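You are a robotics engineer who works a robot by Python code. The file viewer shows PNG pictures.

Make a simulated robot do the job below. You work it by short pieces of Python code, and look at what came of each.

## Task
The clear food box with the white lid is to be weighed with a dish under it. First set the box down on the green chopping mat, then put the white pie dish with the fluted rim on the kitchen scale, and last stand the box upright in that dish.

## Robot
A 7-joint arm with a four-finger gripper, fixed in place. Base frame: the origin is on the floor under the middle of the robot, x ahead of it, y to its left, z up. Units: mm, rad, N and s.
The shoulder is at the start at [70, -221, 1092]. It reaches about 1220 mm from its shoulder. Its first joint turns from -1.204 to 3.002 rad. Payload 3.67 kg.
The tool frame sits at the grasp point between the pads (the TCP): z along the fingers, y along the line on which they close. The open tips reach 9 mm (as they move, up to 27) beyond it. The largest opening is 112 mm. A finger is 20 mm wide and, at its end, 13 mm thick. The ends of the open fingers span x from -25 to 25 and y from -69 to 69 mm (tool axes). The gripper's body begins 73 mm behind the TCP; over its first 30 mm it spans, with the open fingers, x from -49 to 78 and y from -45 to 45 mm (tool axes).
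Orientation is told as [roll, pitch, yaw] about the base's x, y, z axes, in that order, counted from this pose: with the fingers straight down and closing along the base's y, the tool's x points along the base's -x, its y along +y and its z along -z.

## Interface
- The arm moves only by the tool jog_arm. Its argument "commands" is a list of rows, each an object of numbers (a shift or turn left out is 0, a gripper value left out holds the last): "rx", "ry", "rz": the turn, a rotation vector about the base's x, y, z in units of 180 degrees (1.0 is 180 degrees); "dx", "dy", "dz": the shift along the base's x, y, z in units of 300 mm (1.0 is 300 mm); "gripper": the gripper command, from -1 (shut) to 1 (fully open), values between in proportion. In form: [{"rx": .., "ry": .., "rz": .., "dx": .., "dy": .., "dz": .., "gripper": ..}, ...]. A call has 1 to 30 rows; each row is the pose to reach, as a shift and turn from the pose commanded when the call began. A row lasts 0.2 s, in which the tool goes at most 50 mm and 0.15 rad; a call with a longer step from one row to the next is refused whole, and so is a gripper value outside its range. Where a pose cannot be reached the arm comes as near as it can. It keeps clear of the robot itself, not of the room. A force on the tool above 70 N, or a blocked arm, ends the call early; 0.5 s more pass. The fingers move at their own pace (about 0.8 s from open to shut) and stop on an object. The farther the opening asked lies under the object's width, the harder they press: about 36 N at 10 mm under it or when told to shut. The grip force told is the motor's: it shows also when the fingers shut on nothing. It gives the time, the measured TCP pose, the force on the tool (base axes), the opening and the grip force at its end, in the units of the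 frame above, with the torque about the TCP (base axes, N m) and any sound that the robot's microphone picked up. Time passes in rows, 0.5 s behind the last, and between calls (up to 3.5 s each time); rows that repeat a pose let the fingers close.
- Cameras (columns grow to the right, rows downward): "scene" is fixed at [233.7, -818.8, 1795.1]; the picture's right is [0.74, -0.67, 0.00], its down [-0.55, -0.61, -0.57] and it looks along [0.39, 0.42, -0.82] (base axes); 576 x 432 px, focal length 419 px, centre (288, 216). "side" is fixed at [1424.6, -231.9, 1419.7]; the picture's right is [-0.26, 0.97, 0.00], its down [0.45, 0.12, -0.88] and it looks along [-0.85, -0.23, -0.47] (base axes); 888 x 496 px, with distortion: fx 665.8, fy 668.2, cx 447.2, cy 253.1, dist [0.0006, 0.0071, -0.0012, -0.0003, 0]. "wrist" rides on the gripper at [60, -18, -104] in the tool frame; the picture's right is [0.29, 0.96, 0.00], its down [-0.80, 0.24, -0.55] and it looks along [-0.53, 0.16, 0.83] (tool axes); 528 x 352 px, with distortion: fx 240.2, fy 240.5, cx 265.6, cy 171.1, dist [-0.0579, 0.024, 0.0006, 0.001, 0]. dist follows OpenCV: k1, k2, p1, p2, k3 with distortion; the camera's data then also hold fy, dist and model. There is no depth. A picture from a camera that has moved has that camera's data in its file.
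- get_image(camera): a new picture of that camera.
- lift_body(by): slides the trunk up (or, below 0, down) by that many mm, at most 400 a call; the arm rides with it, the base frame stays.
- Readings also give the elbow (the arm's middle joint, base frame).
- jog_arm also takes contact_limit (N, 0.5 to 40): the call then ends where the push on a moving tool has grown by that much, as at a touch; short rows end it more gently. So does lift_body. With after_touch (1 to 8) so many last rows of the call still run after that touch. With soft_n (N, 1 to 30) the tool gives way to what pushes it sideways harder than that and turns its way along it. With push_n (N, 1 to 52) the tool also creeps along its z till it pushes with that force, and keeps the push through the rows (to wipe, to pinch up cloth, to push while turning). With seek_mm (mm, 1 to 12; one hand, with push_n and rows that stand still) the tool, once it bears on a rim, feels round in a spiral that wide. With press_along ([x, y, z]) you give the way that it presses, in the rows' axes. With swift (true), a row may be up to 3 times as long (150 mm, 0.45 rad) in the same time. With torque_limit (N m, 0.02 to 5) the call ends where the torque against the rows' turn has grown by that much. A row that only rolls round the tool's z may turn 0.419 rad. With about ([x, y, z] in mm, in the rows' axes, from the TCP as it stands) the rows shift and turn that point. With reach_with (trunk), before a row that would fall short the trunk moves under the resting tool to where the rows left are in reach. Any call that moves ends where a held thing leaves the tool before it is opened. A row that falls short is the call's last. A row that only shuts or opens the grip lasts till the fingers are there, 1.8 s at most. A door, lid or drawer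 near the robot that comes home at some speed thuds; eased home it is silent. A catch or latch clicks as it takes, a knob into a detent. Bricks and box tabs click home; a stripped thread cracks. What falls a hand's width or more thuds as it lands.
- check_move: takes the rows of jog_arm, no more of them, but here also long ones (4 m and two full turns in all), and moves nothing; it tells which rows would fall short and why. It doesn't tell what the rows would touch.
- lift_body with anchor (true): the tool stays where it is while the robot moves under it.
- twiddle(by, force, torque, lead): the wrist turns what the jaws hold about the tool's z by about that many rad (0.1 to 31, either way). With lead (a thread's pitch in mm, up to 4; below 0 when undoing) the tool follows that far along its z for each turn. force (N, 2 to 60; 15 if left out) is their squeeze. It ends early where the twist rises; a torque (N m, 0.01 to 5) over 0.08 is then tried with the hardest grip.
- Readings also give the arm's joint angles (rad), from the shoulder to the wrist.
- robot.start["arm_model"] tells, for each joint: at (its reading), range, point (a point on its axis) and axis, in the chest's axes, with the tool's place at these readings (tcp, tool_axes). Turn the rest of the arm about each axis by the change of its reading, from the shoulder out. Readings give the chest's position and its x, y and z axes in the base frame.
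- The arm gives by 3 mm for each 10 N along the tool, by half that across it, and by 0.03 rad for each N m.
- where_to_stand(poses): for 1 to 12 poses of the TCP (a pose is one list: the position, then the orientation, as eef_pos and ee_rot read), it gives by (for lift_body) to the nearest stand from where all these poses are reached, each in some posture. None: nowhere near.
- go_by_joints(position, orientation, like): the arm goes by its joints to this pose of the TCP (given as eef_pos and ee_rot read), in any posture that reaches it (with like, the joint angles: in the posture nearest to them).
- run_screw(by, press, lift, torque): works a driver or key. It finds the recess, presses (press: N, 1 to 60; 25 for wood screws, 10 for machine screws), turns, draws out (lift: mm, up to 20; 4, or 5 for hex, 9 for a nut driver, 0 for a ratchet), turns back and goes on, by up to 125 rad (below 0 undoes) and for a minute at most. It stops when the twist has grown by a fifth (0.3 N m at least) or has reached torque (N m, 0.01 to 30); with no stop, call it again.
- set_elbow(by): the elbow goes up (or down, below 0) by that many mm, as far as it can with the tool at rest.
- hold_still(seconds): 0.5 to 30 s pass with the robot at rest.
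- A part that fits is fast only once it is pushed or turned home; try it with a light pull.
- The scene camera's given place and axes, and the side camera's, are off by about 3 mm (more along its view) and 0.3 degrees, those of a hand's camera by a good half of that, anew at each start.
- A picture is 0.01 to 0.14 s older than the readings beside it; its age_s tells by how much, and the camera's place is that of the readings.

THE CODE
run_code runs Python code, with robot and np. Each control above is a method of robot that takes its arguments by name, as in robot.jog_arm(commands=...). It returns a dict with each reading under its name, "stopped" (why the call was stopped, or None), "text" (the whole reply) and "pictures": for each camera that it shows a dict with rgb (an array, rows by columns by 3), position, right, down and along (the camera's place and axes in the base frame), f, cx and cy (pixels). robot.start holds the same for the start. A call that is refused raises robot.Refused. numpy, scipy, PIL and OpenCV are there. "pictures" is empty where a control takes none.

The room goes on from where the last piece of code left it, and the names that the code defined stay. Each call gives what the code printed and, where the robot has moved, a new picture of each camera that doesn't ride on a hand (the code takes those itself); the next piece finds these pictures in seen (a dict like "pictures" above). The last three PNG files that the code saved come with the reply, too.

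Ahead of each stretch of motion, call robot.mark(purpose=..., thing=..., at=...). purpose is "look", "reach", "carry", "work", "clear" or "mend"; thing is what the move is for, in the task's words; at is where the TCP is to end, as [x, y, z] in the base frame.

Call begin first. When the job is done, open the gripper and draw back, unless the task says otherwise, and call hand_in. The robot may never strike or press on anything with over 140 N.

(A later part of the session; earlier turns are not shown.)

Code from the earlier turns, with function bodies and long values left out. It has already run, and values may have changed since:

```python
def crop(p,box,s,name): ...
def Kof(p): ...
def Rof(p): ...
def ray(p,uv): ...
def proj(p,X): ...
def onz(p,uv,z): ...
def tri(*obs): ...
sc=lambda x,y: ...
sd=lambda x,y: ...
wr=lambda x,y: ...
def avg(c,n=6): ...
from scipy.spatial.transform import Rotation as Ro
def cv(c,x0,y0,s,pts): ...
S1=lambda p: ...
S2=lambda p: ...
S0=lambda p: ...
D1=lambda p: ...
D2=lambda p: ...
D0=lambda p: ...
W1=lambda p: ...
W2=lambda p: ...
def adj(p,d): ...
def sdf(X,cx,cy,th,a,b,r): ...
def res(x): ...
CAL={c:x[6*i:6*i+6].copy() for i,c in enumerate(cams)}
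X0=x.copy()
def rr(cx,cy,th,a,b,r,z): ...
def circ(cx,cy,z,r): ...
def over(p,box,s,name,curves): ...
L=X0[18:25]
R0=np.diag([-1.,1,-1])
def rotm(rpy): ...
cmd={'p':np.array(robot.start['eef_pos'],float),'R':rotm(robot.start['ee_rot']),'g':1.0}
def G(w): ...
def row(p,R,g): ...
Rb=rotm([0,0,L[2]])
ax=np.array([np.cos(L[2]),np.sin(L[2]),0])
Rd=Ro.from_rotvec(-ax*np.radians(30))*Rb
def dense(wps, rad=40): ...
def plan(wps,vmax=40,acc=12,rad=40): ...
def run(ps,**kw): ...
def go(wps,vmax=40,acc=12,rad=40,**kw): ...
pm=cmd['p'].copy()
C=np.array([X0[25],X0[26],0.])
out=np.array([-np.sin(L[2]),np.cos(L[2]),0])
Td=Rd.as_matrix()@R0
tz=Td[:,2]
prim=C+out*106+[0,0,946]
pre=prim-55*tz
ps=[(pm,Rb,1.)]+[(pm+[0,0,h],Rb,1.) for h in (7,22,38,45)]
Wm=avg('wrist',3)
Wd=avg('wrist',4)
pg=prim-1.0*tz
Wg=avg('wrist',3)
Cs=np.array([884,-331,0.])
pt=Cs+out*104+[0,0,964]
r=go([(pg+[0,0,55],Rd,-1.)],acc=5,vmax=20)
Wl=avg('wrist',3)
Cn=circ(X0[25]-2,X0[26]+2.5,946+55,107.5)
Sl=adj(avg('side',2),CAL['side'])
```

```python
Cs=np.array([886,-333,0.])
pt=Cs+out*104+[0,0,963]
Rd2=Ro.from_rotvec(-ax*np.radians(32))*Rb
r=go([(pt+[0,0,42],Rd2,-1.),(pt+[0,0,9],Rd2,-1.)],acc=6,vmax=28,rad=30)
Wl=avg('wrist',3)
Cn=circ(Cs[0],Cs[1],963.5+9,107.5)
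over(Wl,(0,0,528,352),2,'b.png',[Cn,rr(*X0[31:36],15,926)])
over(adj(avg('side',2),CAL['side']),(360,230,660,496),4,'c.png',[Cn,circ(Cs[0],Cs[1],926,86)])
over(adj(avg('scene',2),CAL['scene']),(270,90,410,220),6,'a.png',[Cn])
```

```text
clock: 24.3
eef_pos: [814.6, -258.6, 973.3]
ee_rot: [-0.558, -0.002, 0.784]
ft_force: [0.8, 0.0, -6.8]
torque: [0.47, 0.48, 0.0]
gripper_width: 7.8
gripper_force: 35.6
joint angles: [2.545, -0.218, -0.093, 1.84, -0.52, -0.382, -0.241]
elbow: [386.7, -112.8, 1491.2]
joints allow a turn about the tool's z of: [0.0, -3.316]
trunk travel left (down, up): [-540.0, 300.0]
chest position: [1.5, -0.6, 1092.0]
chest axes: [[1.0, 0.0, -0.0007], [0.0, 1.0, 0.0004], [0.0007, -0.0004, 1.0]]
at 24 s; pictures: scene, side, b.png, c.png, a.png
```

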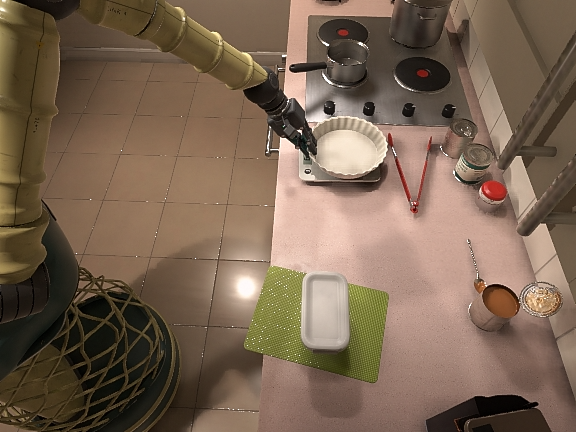

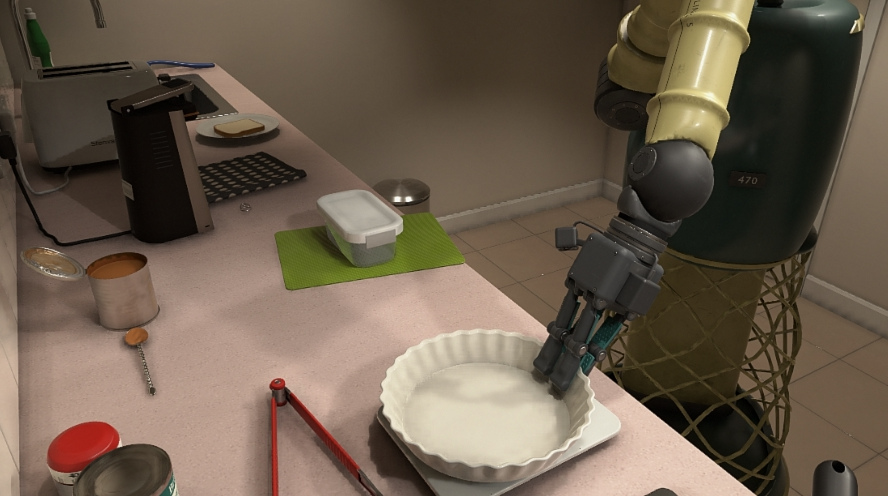

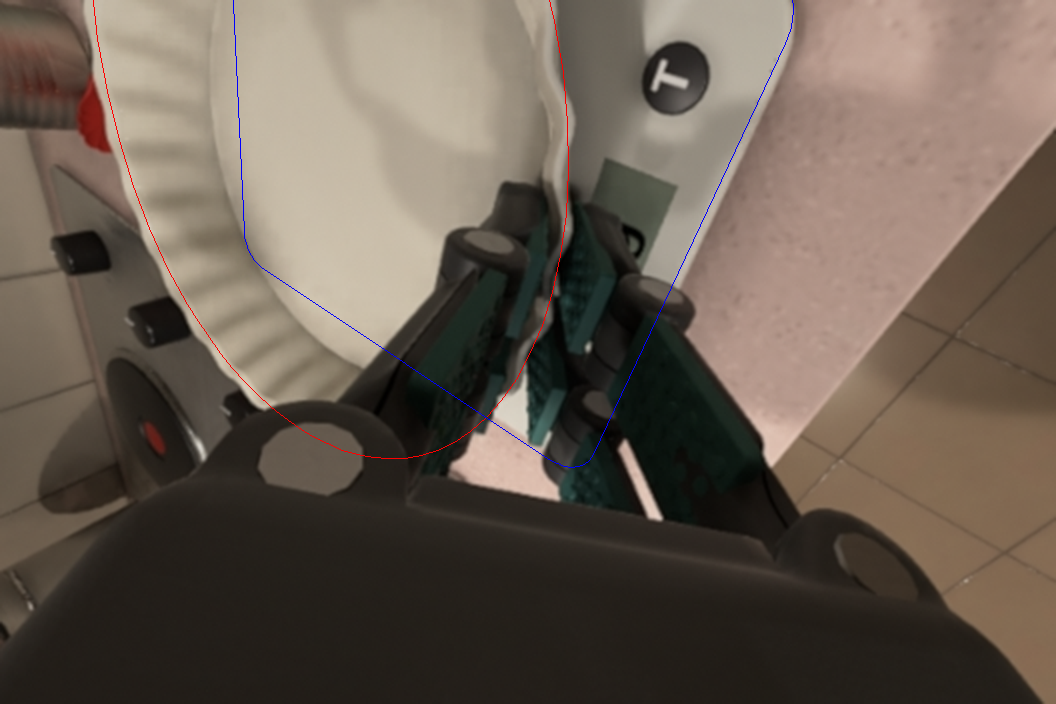

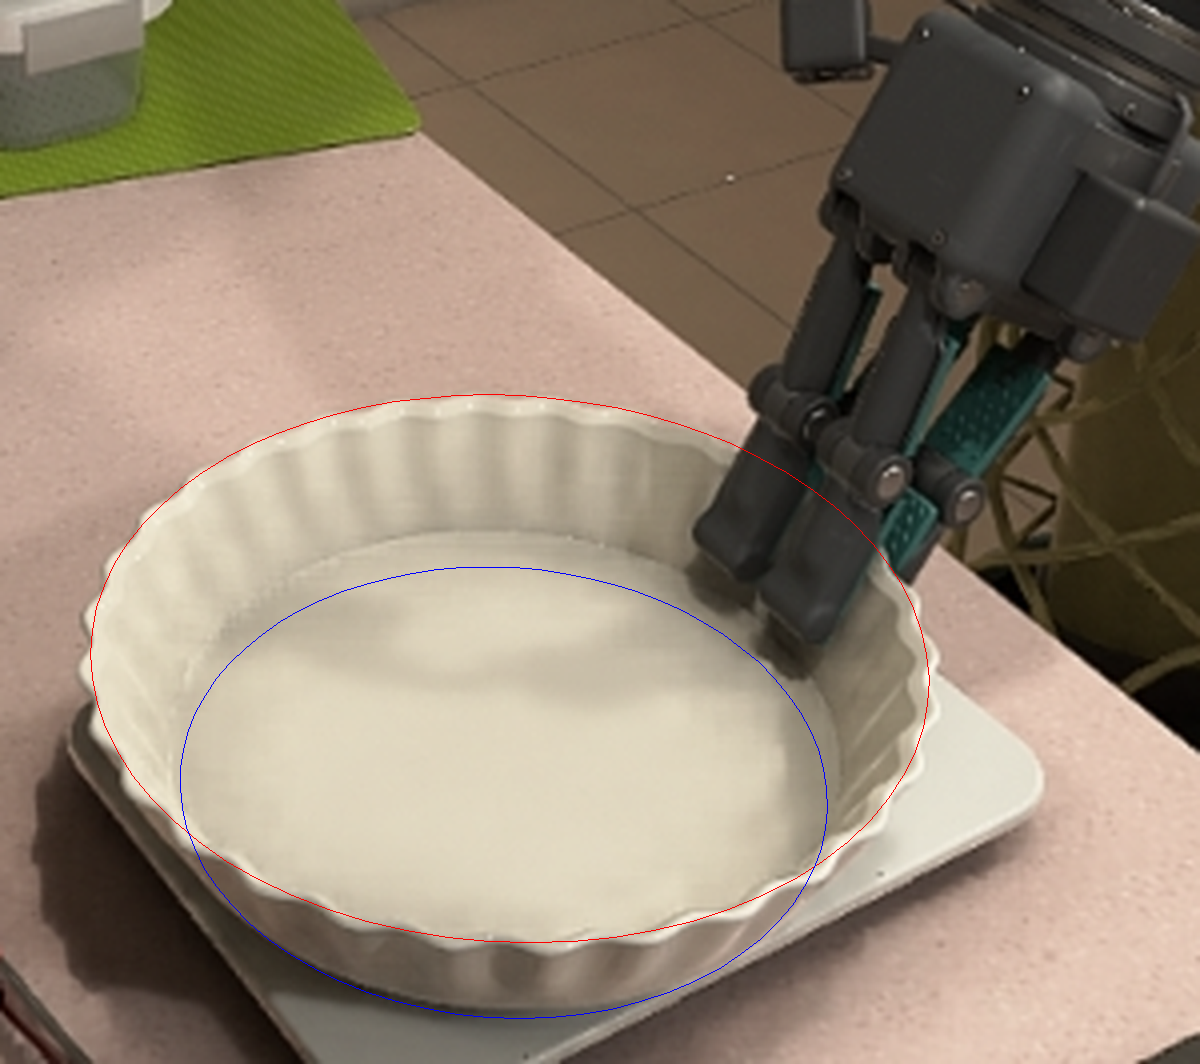

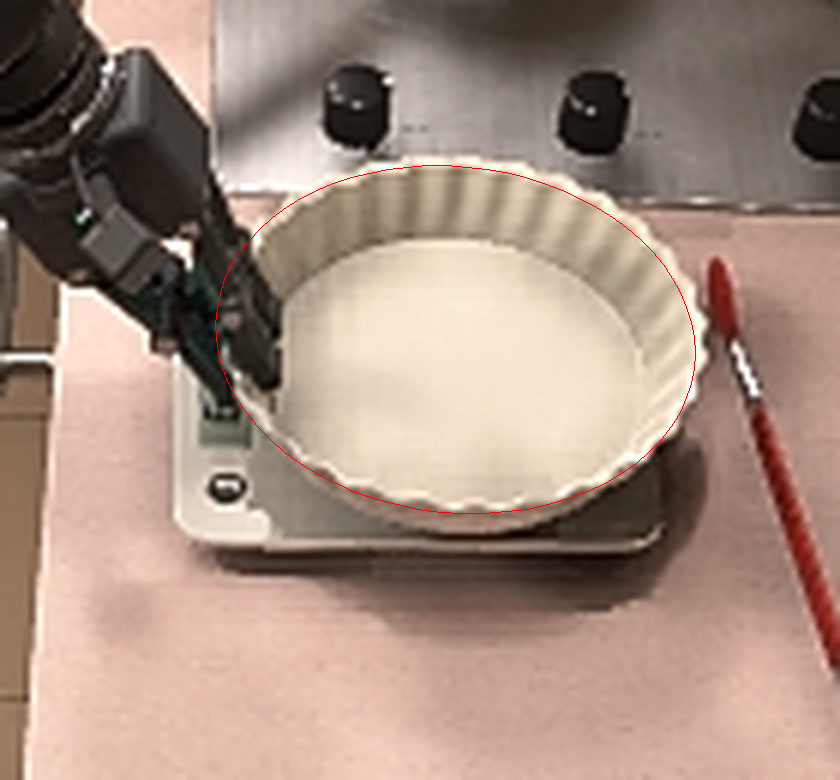

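```python
p0=cmd['p'].copy()
r=run([(p0+[-min(k,3)*.7,-min(k,3)*.1,-2*k],Rd2,-1.) for k in range(1,9)],contact_limit=6)
Wl=avg('wrist',3)
Cn=circ(Cs[0],Cs[1],963.5,107.5)
over(Wl,(0,0,528,352),2,'b.png',[Cn,rr(*X0[31:36],15,926)])
over(adj(avg('side',2),CAL['side']),(360,230,660,496),4,'c.png',[Cn,circ(Cs[0],Cs[1],926,86)])
```

```text
clock: 26.2
eef_pos: [810.4, -257.1, 964.6]
ee_rot: [-0.561, 0.001, 0.786]
ft_force: [-0.6, 0.1, -4.0]
torque: [0.33, 0.53, -0.02]
gripper_width: 7.8
gripper_force: 35.8
joint angles: [2.534, -0.227, -0.096, 1.85, -0.531, -0.367, -0.222]
elbow: [389.3, -107.9, 1490.8]
joints allow a turn about the tool's z of: [0.175, -3.316]
trunk travel left (down, up): [-540.0, 300.0]
chest position: [1.3, -0.4, 1092.0]
chest axes: [[1.0, 0.0, -0.0005], [0.0, 1.0, 0.0002], [0.0005, -0.0002, 1.0]]
stopped in row 7: the force on the tool changed by as much as was asked; the commanded pose now lies on the row's line, as far along as the tool got
at 26 s; pictures: scene, side, b.png, c.png
```

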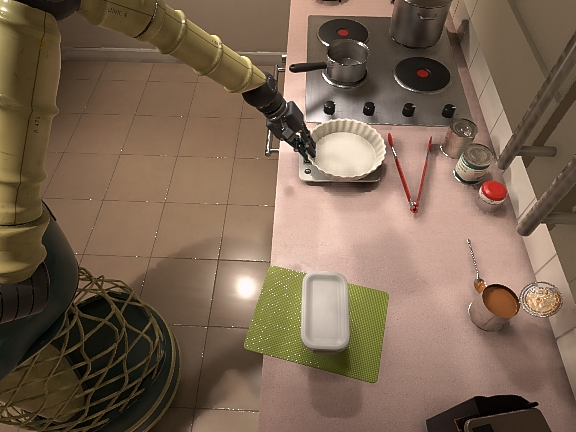

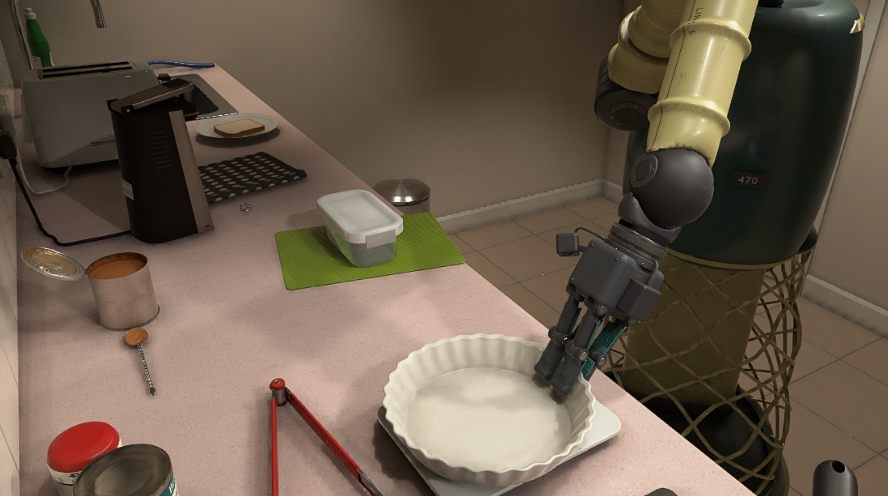

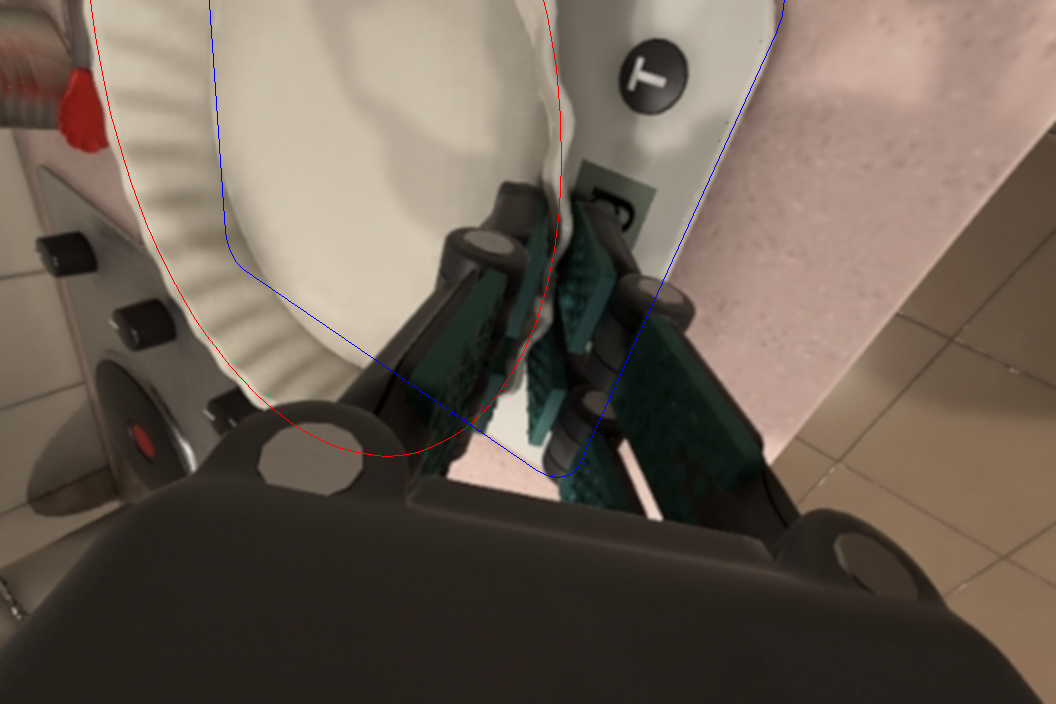

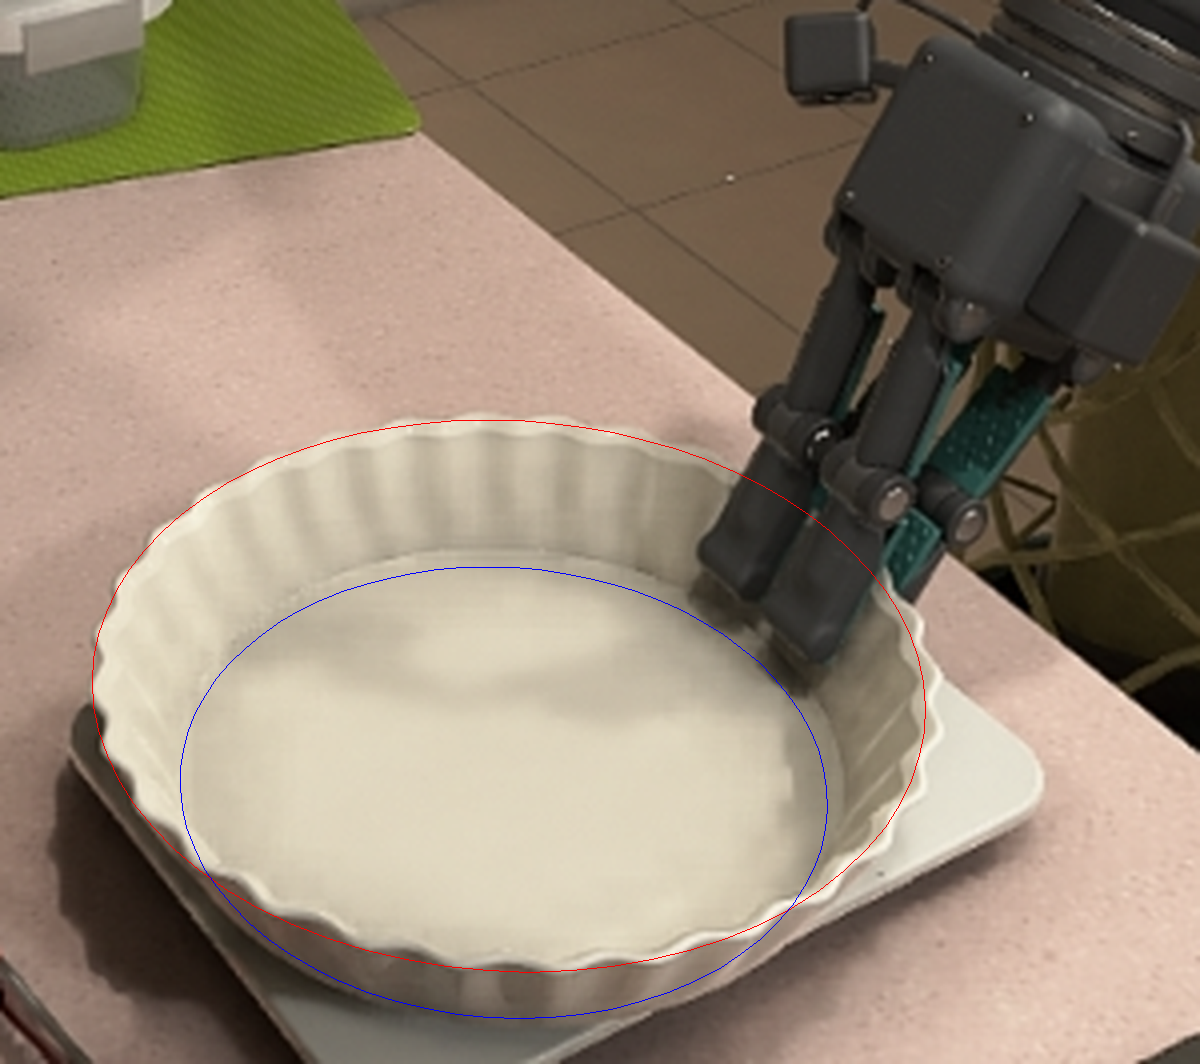

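```python
p0=cmd['p'].copy()+[0,0,-0.6]
pc=p0-52*tz
pbm=np.array([511.7,-623,965.5])
print(robot.check_move(commands=[row(pc,Rd,1),row(pbm+[0,0,75],Rb,1),row(pbm,Rb,1)])['text'])
robot.mark(purpose='clear',thing='white pie dish on the kitchen scale',at=pc.round().tolist())
r=run([(p0,Rd2,G(20))]+[(p0-h*tz,Rd2,G(20)) for h in (4,15,31,45,52)])
if not r['stopped'] and np.linalg.norm(r['ft_force'])<2.5:
    robot.mark(purpose='reach',thing='clear food box with the white lid',at=pbm.round().tolist())
    r=go([(pc+[-30,-15,28],Rd,G(30)),(pbm+[0,0,80],Rb,1.),(pbm+[0,0,40],Rb,1.)],rad=40)
Wm2=avg('wrist',3)
over(Wm2,(0,0,528,352),2,'a.png',[rr(pm[0],pm[1]-1,L[2],*L[3:6],L[6]-15)])
Cd=np.array([883.5,-331])
Sd=adj(avg('side',3),CAL['side']);Sc=adj(avg('scene',3),CAL['scene'])
over(Sd,(360,280,660,496),4,'c.png',[circ(*Cd,963.5,107.5),circ(*Cd,932,87.5)])
over(Sc,(270,90,410,220),6,'b.png',[circ(*Cd,963.5,107.5),circ(*Cd,932,87.5)])
```

```text
every row is in reach
clock: 28.7
eef_pos: [792.0, -240.2, 1006.1]
ee_rot: [-0.56, 0.001, 0.786]
ft_force: [-1.2, -0.2, 0.6]
torque: [-0.01, 0.04, 0.01]
gripper_width: 19.7
gripper_force: 0.0
joint angles: [2.623, -0.225, -0.052, 1.878, -0.513, -0.429, -0.241]
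elbow: [353.2, -103.1, 1516.3]
joints allow a turn about the tool's z of: [0.0, -3.316]
trunk travel left (down, up): [-540.0, 300.0]
chest position: [1.1, -0.5, 1092.0]
chest axes: [[1.0, 0.0, -0.0002], [0.0, 1.0, 0.0003], [0.0002, -0.0003, 1.0]]
clock: 32.5
eef_pos: [512.2, -625.1, 1004.0]
ee_rot: [0.001, 0.004, 0.782]
ft_force: [-0.1, 0.3, -0.2]
torque: [0.01, 0.01, -0.02]
gripper_width: 112.0
gripper_force: 0.0
joint angles: [2.878, 0.347, -0.644, 1.974, -0.161, -0.757, -1.379]
elbow: [222.3, -422.6, 1549.1]
joints allow a turn about the tool's z of: [5.585, -1.745]
trunk travel left (down, up): [-540.0, 300.0]
chest position: [0.2, -0.7, 1093.3]
chest axes: [[1.0, -0.0002, -0.0002], [0.0002, 1.0, 0.0004], [0.0002, -0.0004, 1.0]]
at 32 s; pictures: scene, side, a.png, c.png, b.png
```

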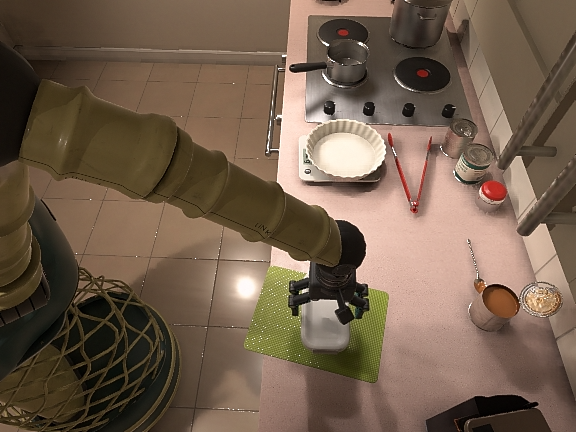

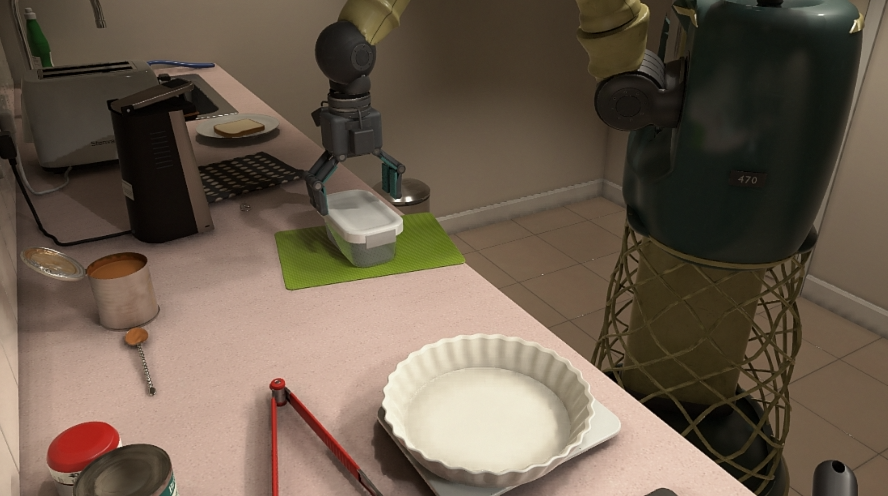

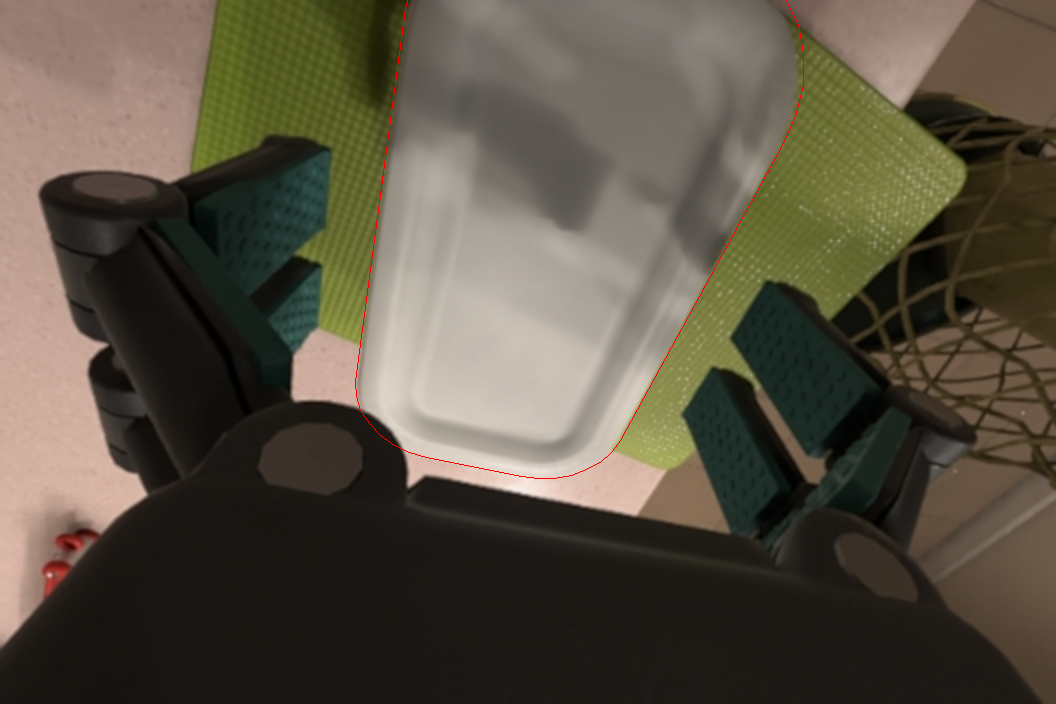

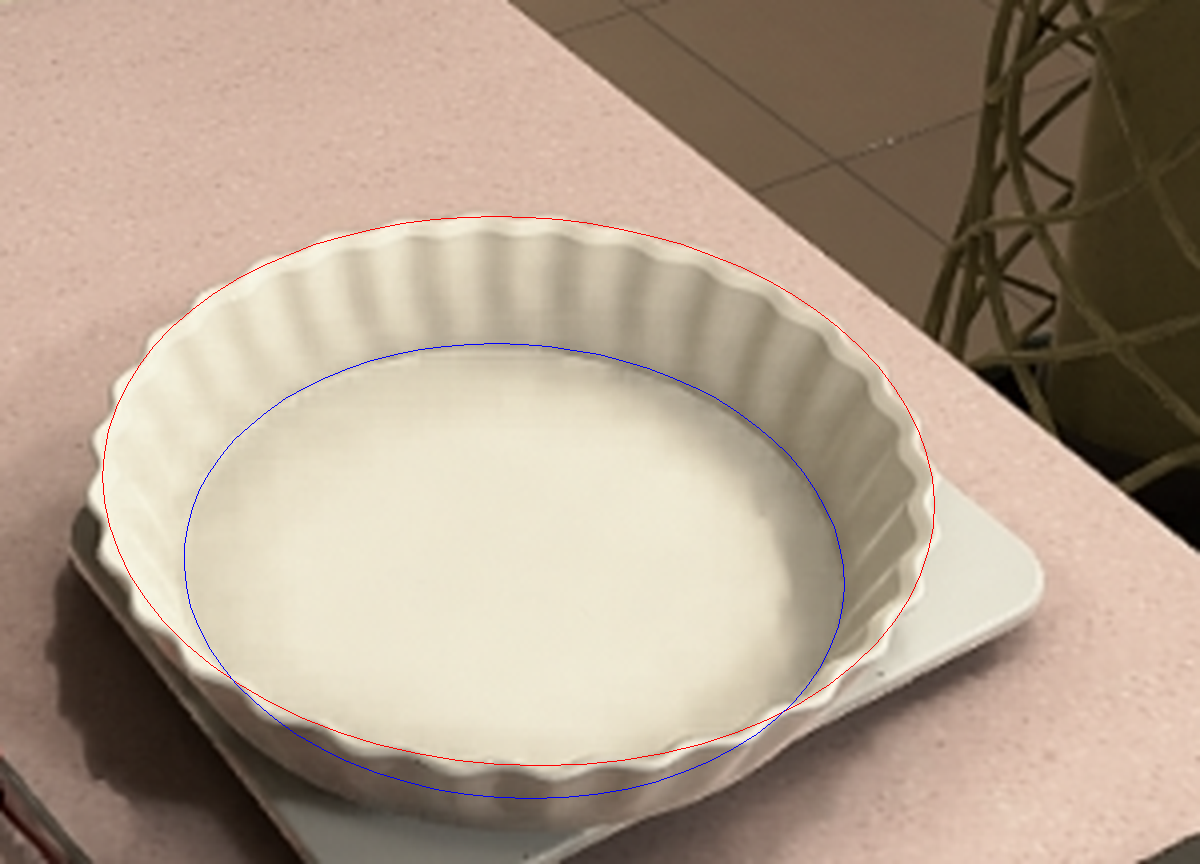

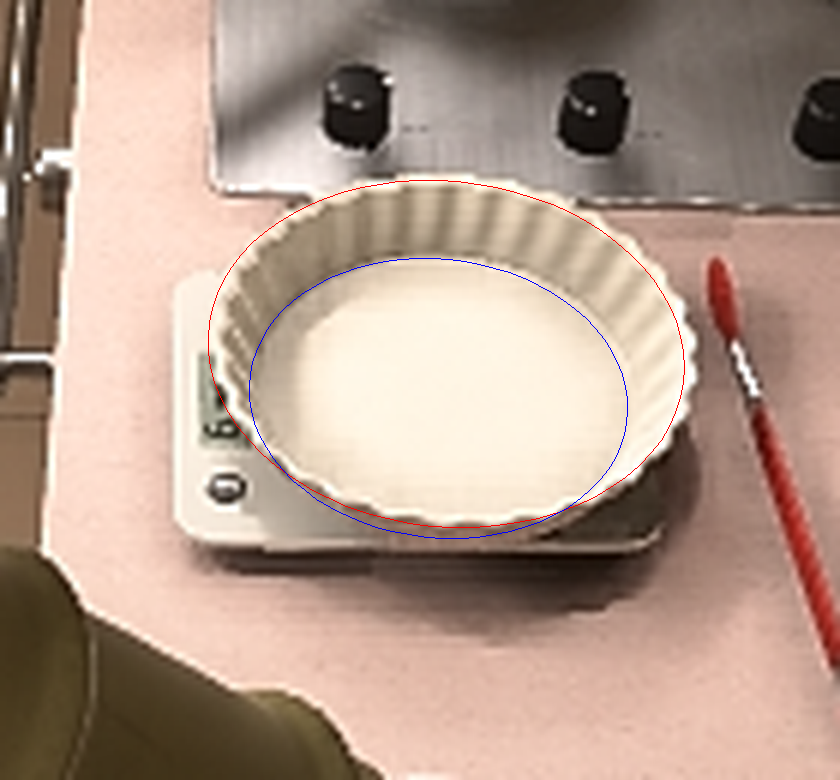

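```python
ps=plan([(pbm,Rb,1)],acc=8)+[(pbm,Rb,G(87))]*2
r=run(ps)
assert not r['stopped'] and 93<r['gripper_width']<101
g=cmd['g']
pf=np.array([885.5,-332,986.])
robot.mark(purpose='carry',thing='clear food box into the white pie dish',at=pf.tolist())
r=go([(pbm+[0,0,85],Rb,g),(pf+[0,0,80],Rb,g),(pf+[0,0,8],Rb,g)],rad=45)
if not r['stopped']:
    r=run([(pf+[0,0,h],Rb,g) for h in np.arange(6,-9,-2)],contact_limit=3)
crop(avg('side',2),(360,230,660,496),4,'b.png')
crop(avg('wrist',2),(0,0,528,352),2,'a.png')
```

```text
clock: 34.4
eef_pos: [511.8, -623.8, 965.2]
ee_rot: [0.002, 0.003, 0.785]
ft_force: [0.4, 0.4, 1.4]
mean force: [0.3, 0.86, 0.72]
torque: [0.01, -0.01, -0.01]
gripper_width: 96.8
gripper_force: 32.7
joint angles: [2.833, 0.379, -0.635, 1.993, -0.169, -0.682, -1.37]
elbow: [243.8, -431.8, 1537.6]
joints allow a turn about the tool's z of: [5.585, -1.92]
trunk travel left (down, up): [-540.0, 300.0]
chest position: [0.1, -0.7, 1093.2]
chest axes: [[1.0, 0.0, -0.0001], [0.0, 1.0, 0.0005], [0.0001, -0.0005, 1.0]]
clock: 38.7
eef_pos: [887.0, -333.2, 992.3]
ee_rot: [0.002, 0.003, 0.785]
ft_force: [0.2, -0.4, -0.3]
torque: [-0.01, -0.01, 0.01]
gripper_width: 96.8
gripper_force: 32.8
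joint angles: [2.344, 0.026, -0.192, 1.325, 0.136, -1.033, -1.007]
elbow: [466.8, -242.5, 1430.4]
joints allow a turn about the tool's z of: [3.142, -2.618]
trunk travel left (down, up): [-540.0, 300.0]
chest position: [0.3, -0.6, 1092.9]
chest axes: [[1.0, 0.0001, -0.0003], [-0.0001, 1.0, 0.0004], [0.0003, -0.0004, 1.0]]
clock: 40.1
eef_pos: [886.6, -333.9, 986.3]
ee_rot: [0.004, 0.003, 0.785]
ft_force: [0.2, 0.7, -1.5]
torque: [-0.01, -0.01, 0.01]
gripper_width: 96.8
gripper_force: 33.1
joint angles: [2.339, 0.028, -0.19, 1.326, 0.136, -1.025, -1.007]
elbow: [469.1, -244.0, 1428.0]
joints allow a turn about the tool's z of: [3.142, -2.618]
trunk travel left (down, up): [-540.0, 300.0]
chest position: [0.2, -0.6, 1092.8]
chest axes: [[1.0, 0.0, -0.0002], [0.0, 1.0, 0.0003], [0.0002, -0.0003, 1.0]]
stopped in row 5: the force on the tool changed by as much as was asked; the commanded pose now lies on the row's line, as far along as the tool got
at 40 s; pictures: scene, side, b.png, a.png
```

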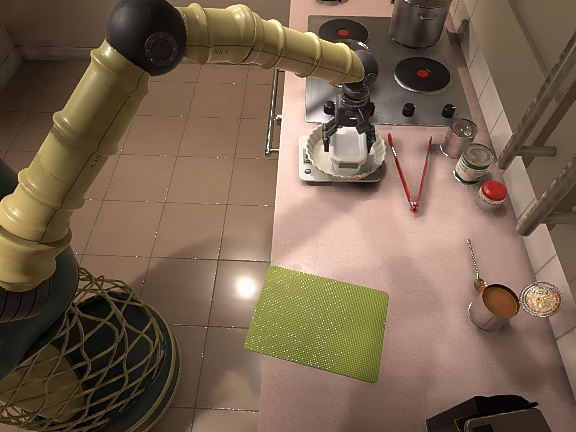

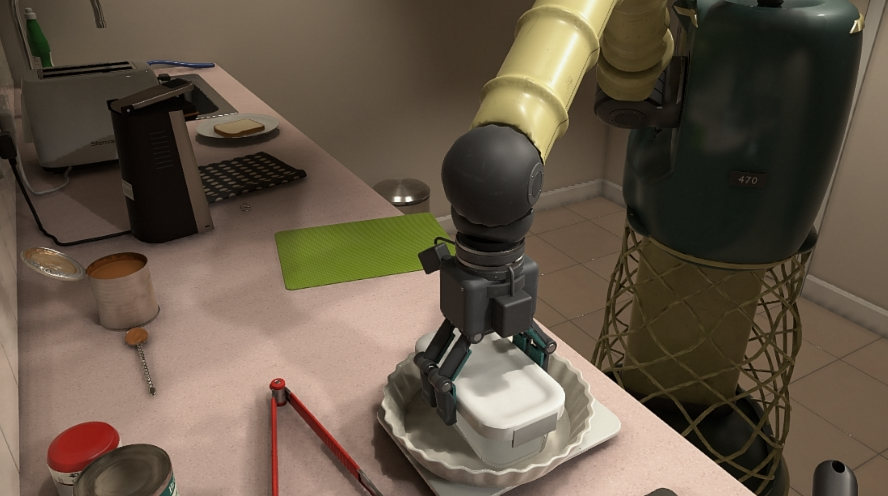

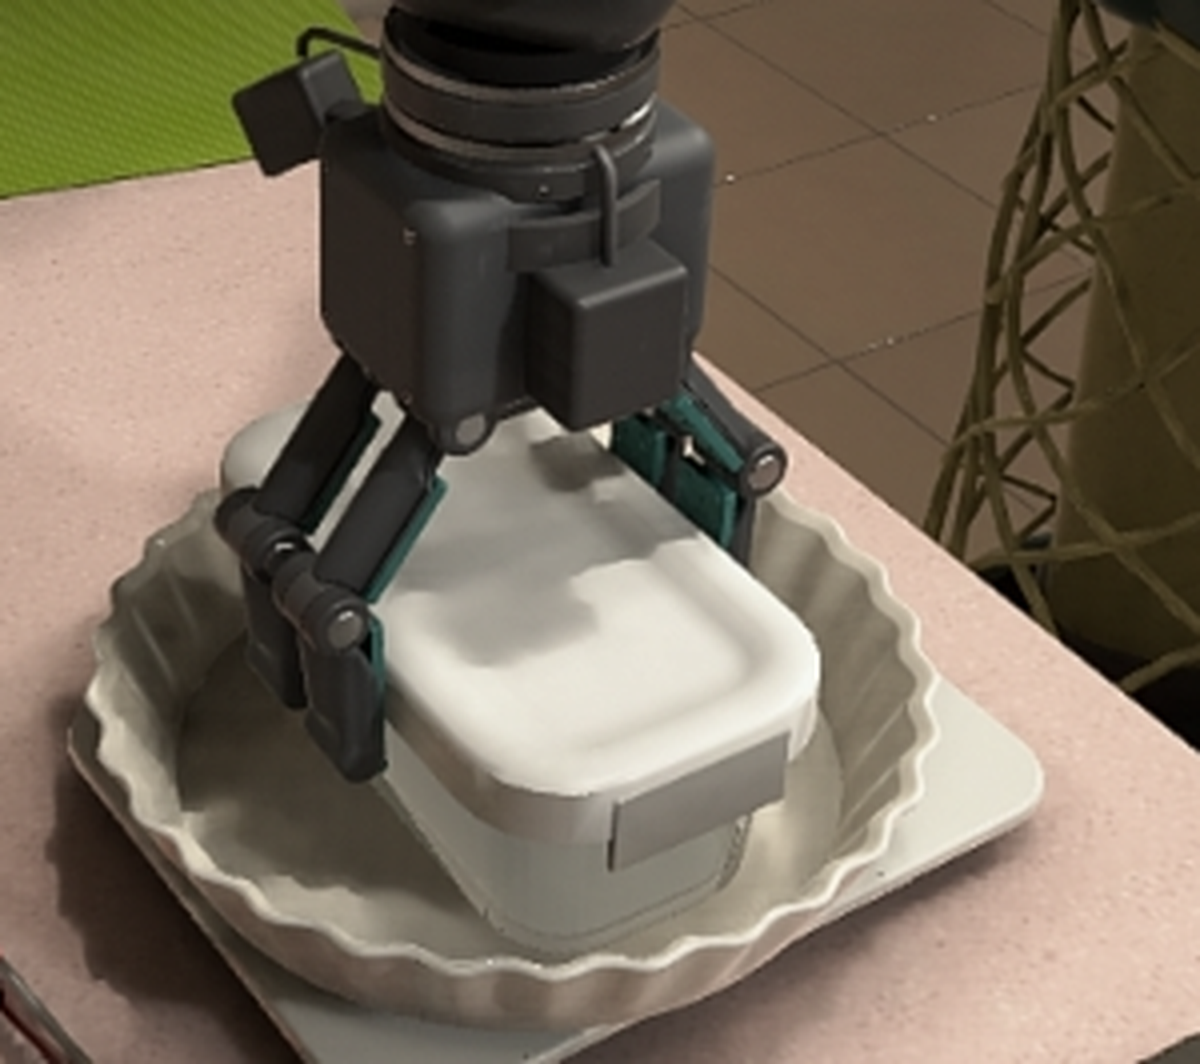

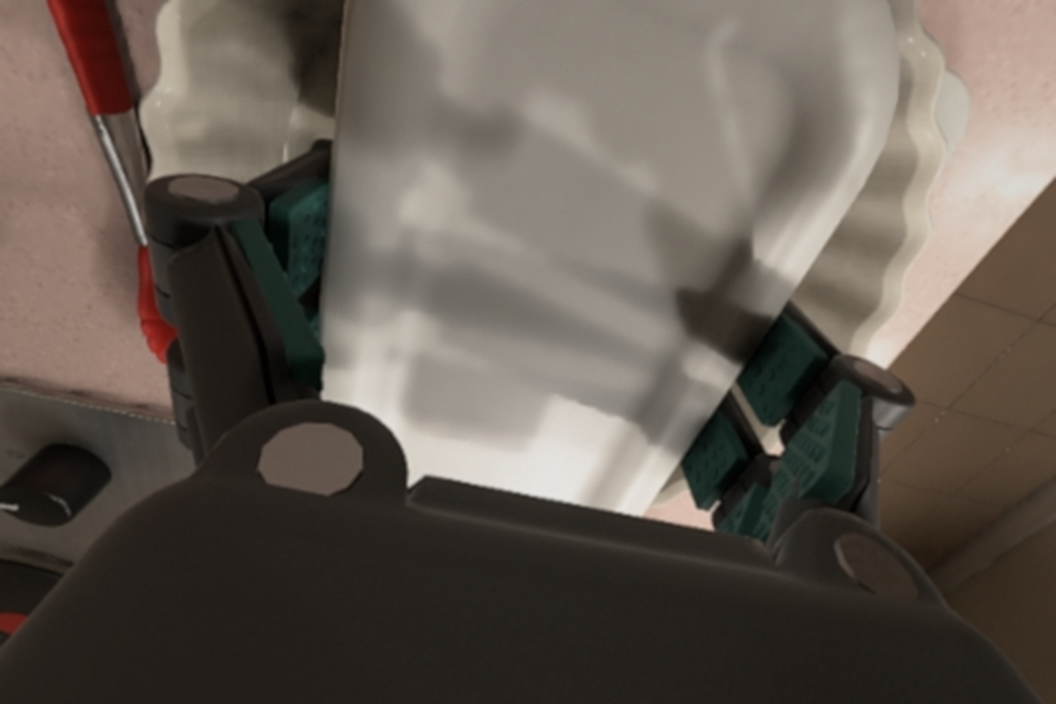

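```python
p0=cmd['p'].copy()
pe=np.array([780,-270,1120.])
robot.mark(purpose='clear',thing='clear food box in the white pie dish',at=pe.tolist())
cmd['g']=1.
ps=[(p0,Rb,1.)]+plan([(p0+[0,0,90],Rb,1.),(pe,Rb,1.)],acc=10)
r=run(ps)
crop(avg('side',3),(360,280,660,496),4,'b.png')
crop(avg('wrist',3),(0,0,528,352),2,'a.png')
crop(avg('scene',3),(270,90,440,220),6,'c.png')
```

```text
clock: 42.9
eef_pos: [779.2, -269.2, 1118.7]
ee_rot: [-0.002, -0.001, 0.785]
ft_force: [0.4, 0.1, -0.8]
torque: [-0.04, 0.0, 0.02]
gripper_width: 111.9
gripper_force: 0.0
joint angles: [2.653, -0.063, -0.159, 1.59, 0.147, -1.079, -0.963]
elbow: [346.8, -194.8, 1535.6]
joints allow a turn about the tool's z of: [0.873, -2.793]
trunk travel left (down, up): [-540.0, 300.0]
chest position: [0.3, -0.4, 1093.6]
chest axes: [[1.0, 0.0, -0.0003], [0.0, 1.0, 0.0002], [0.0003, -0.0002, 1.0]]
at 43 s; pictures: scene, side, b.png, a.png, c.png
```

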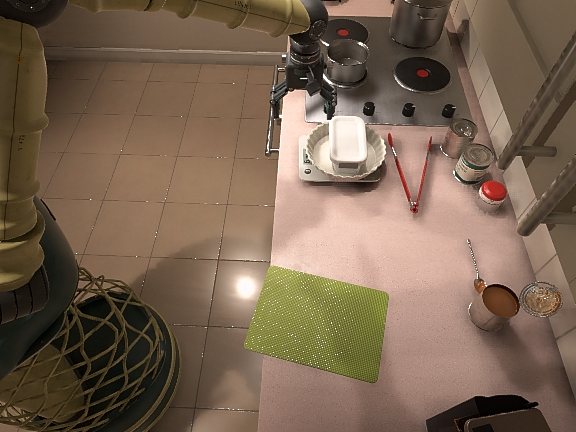

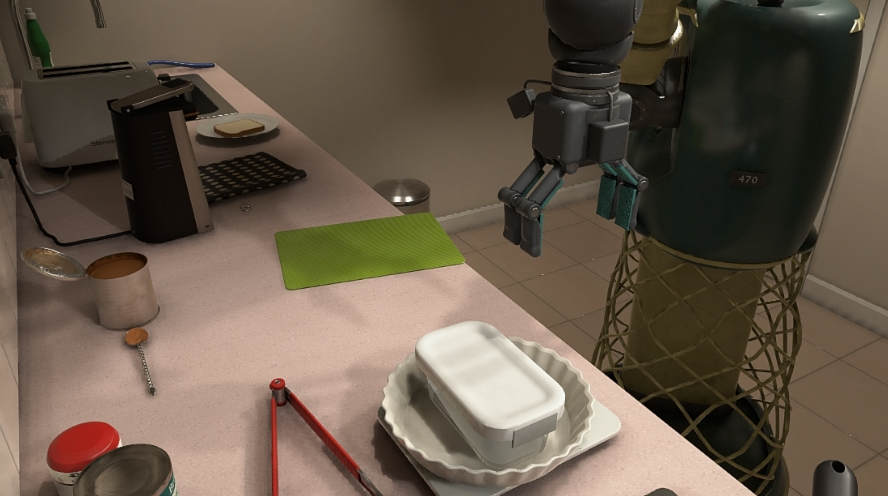

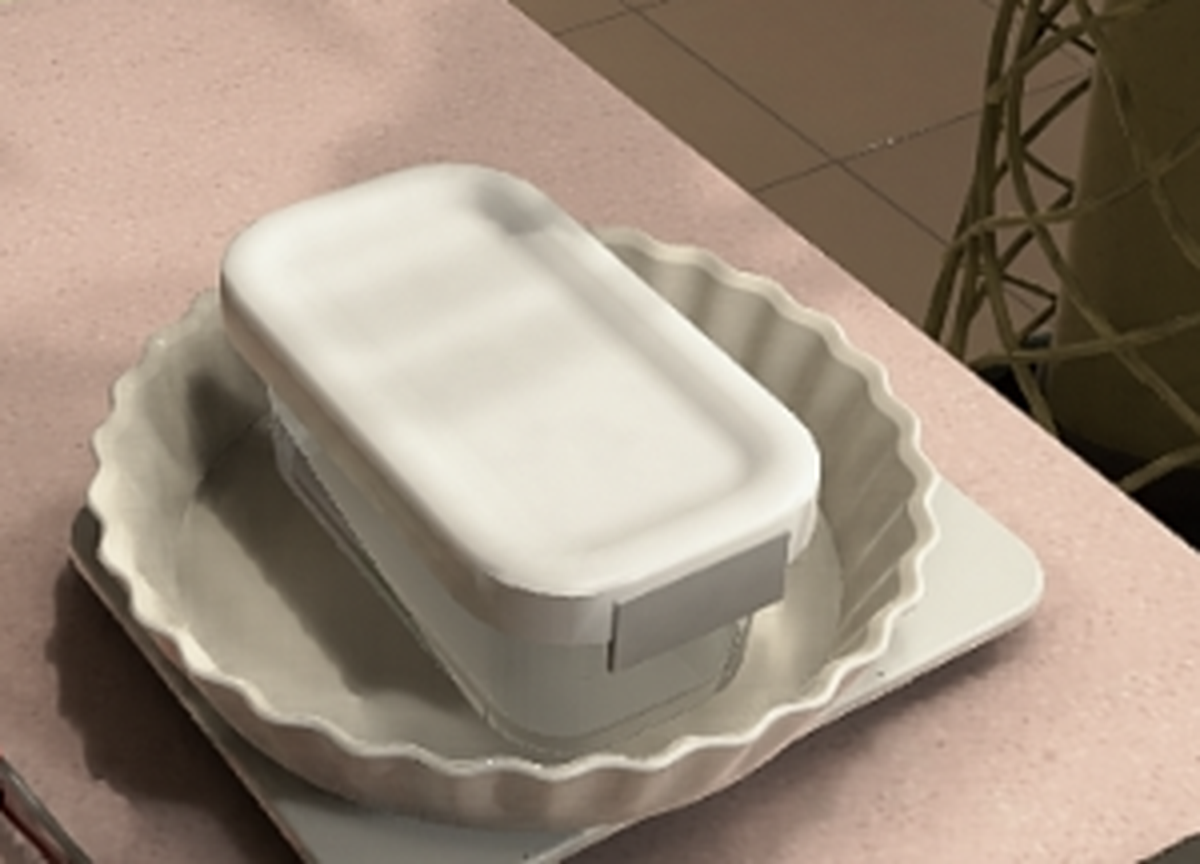

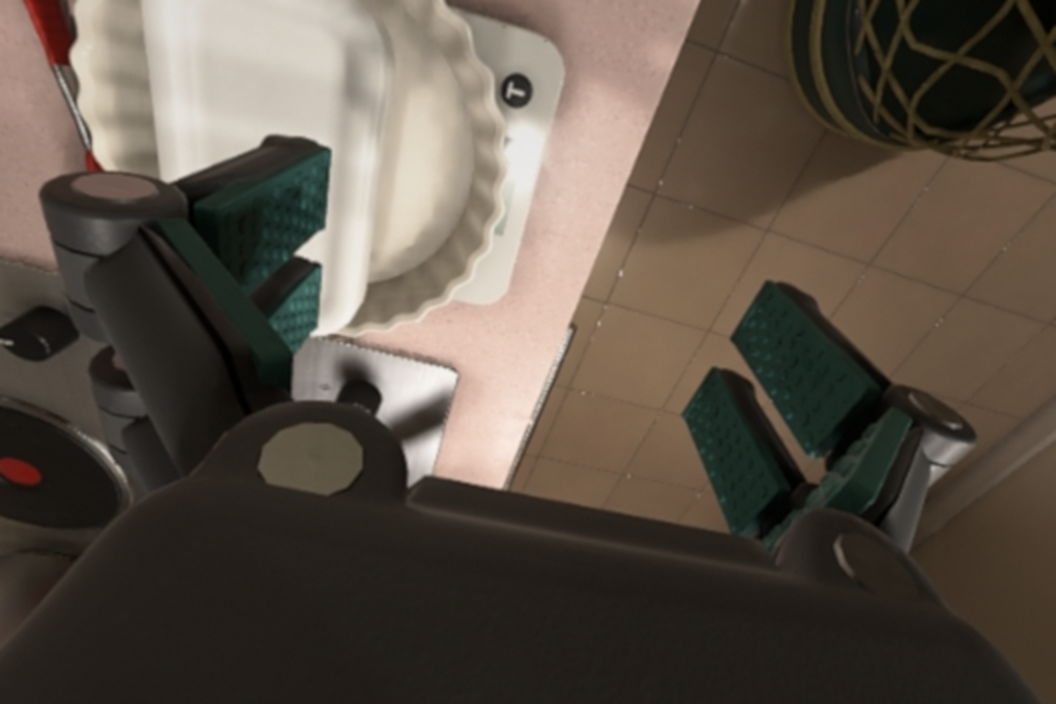

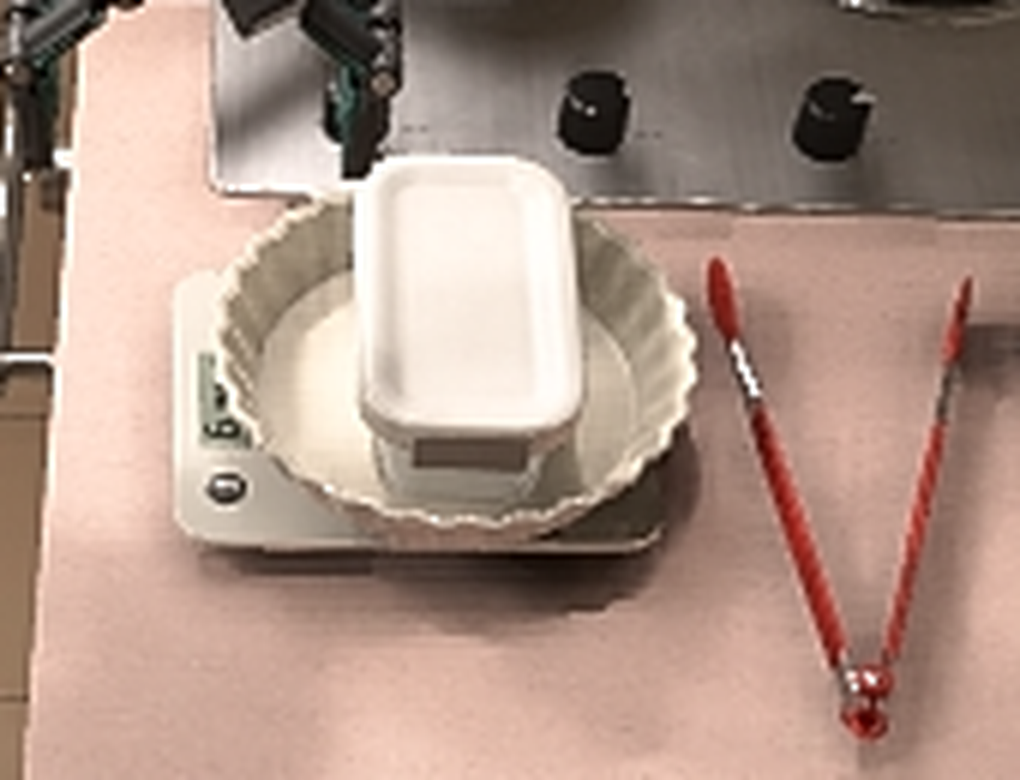

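Request:
hand_in()

```text
Handed in.
```

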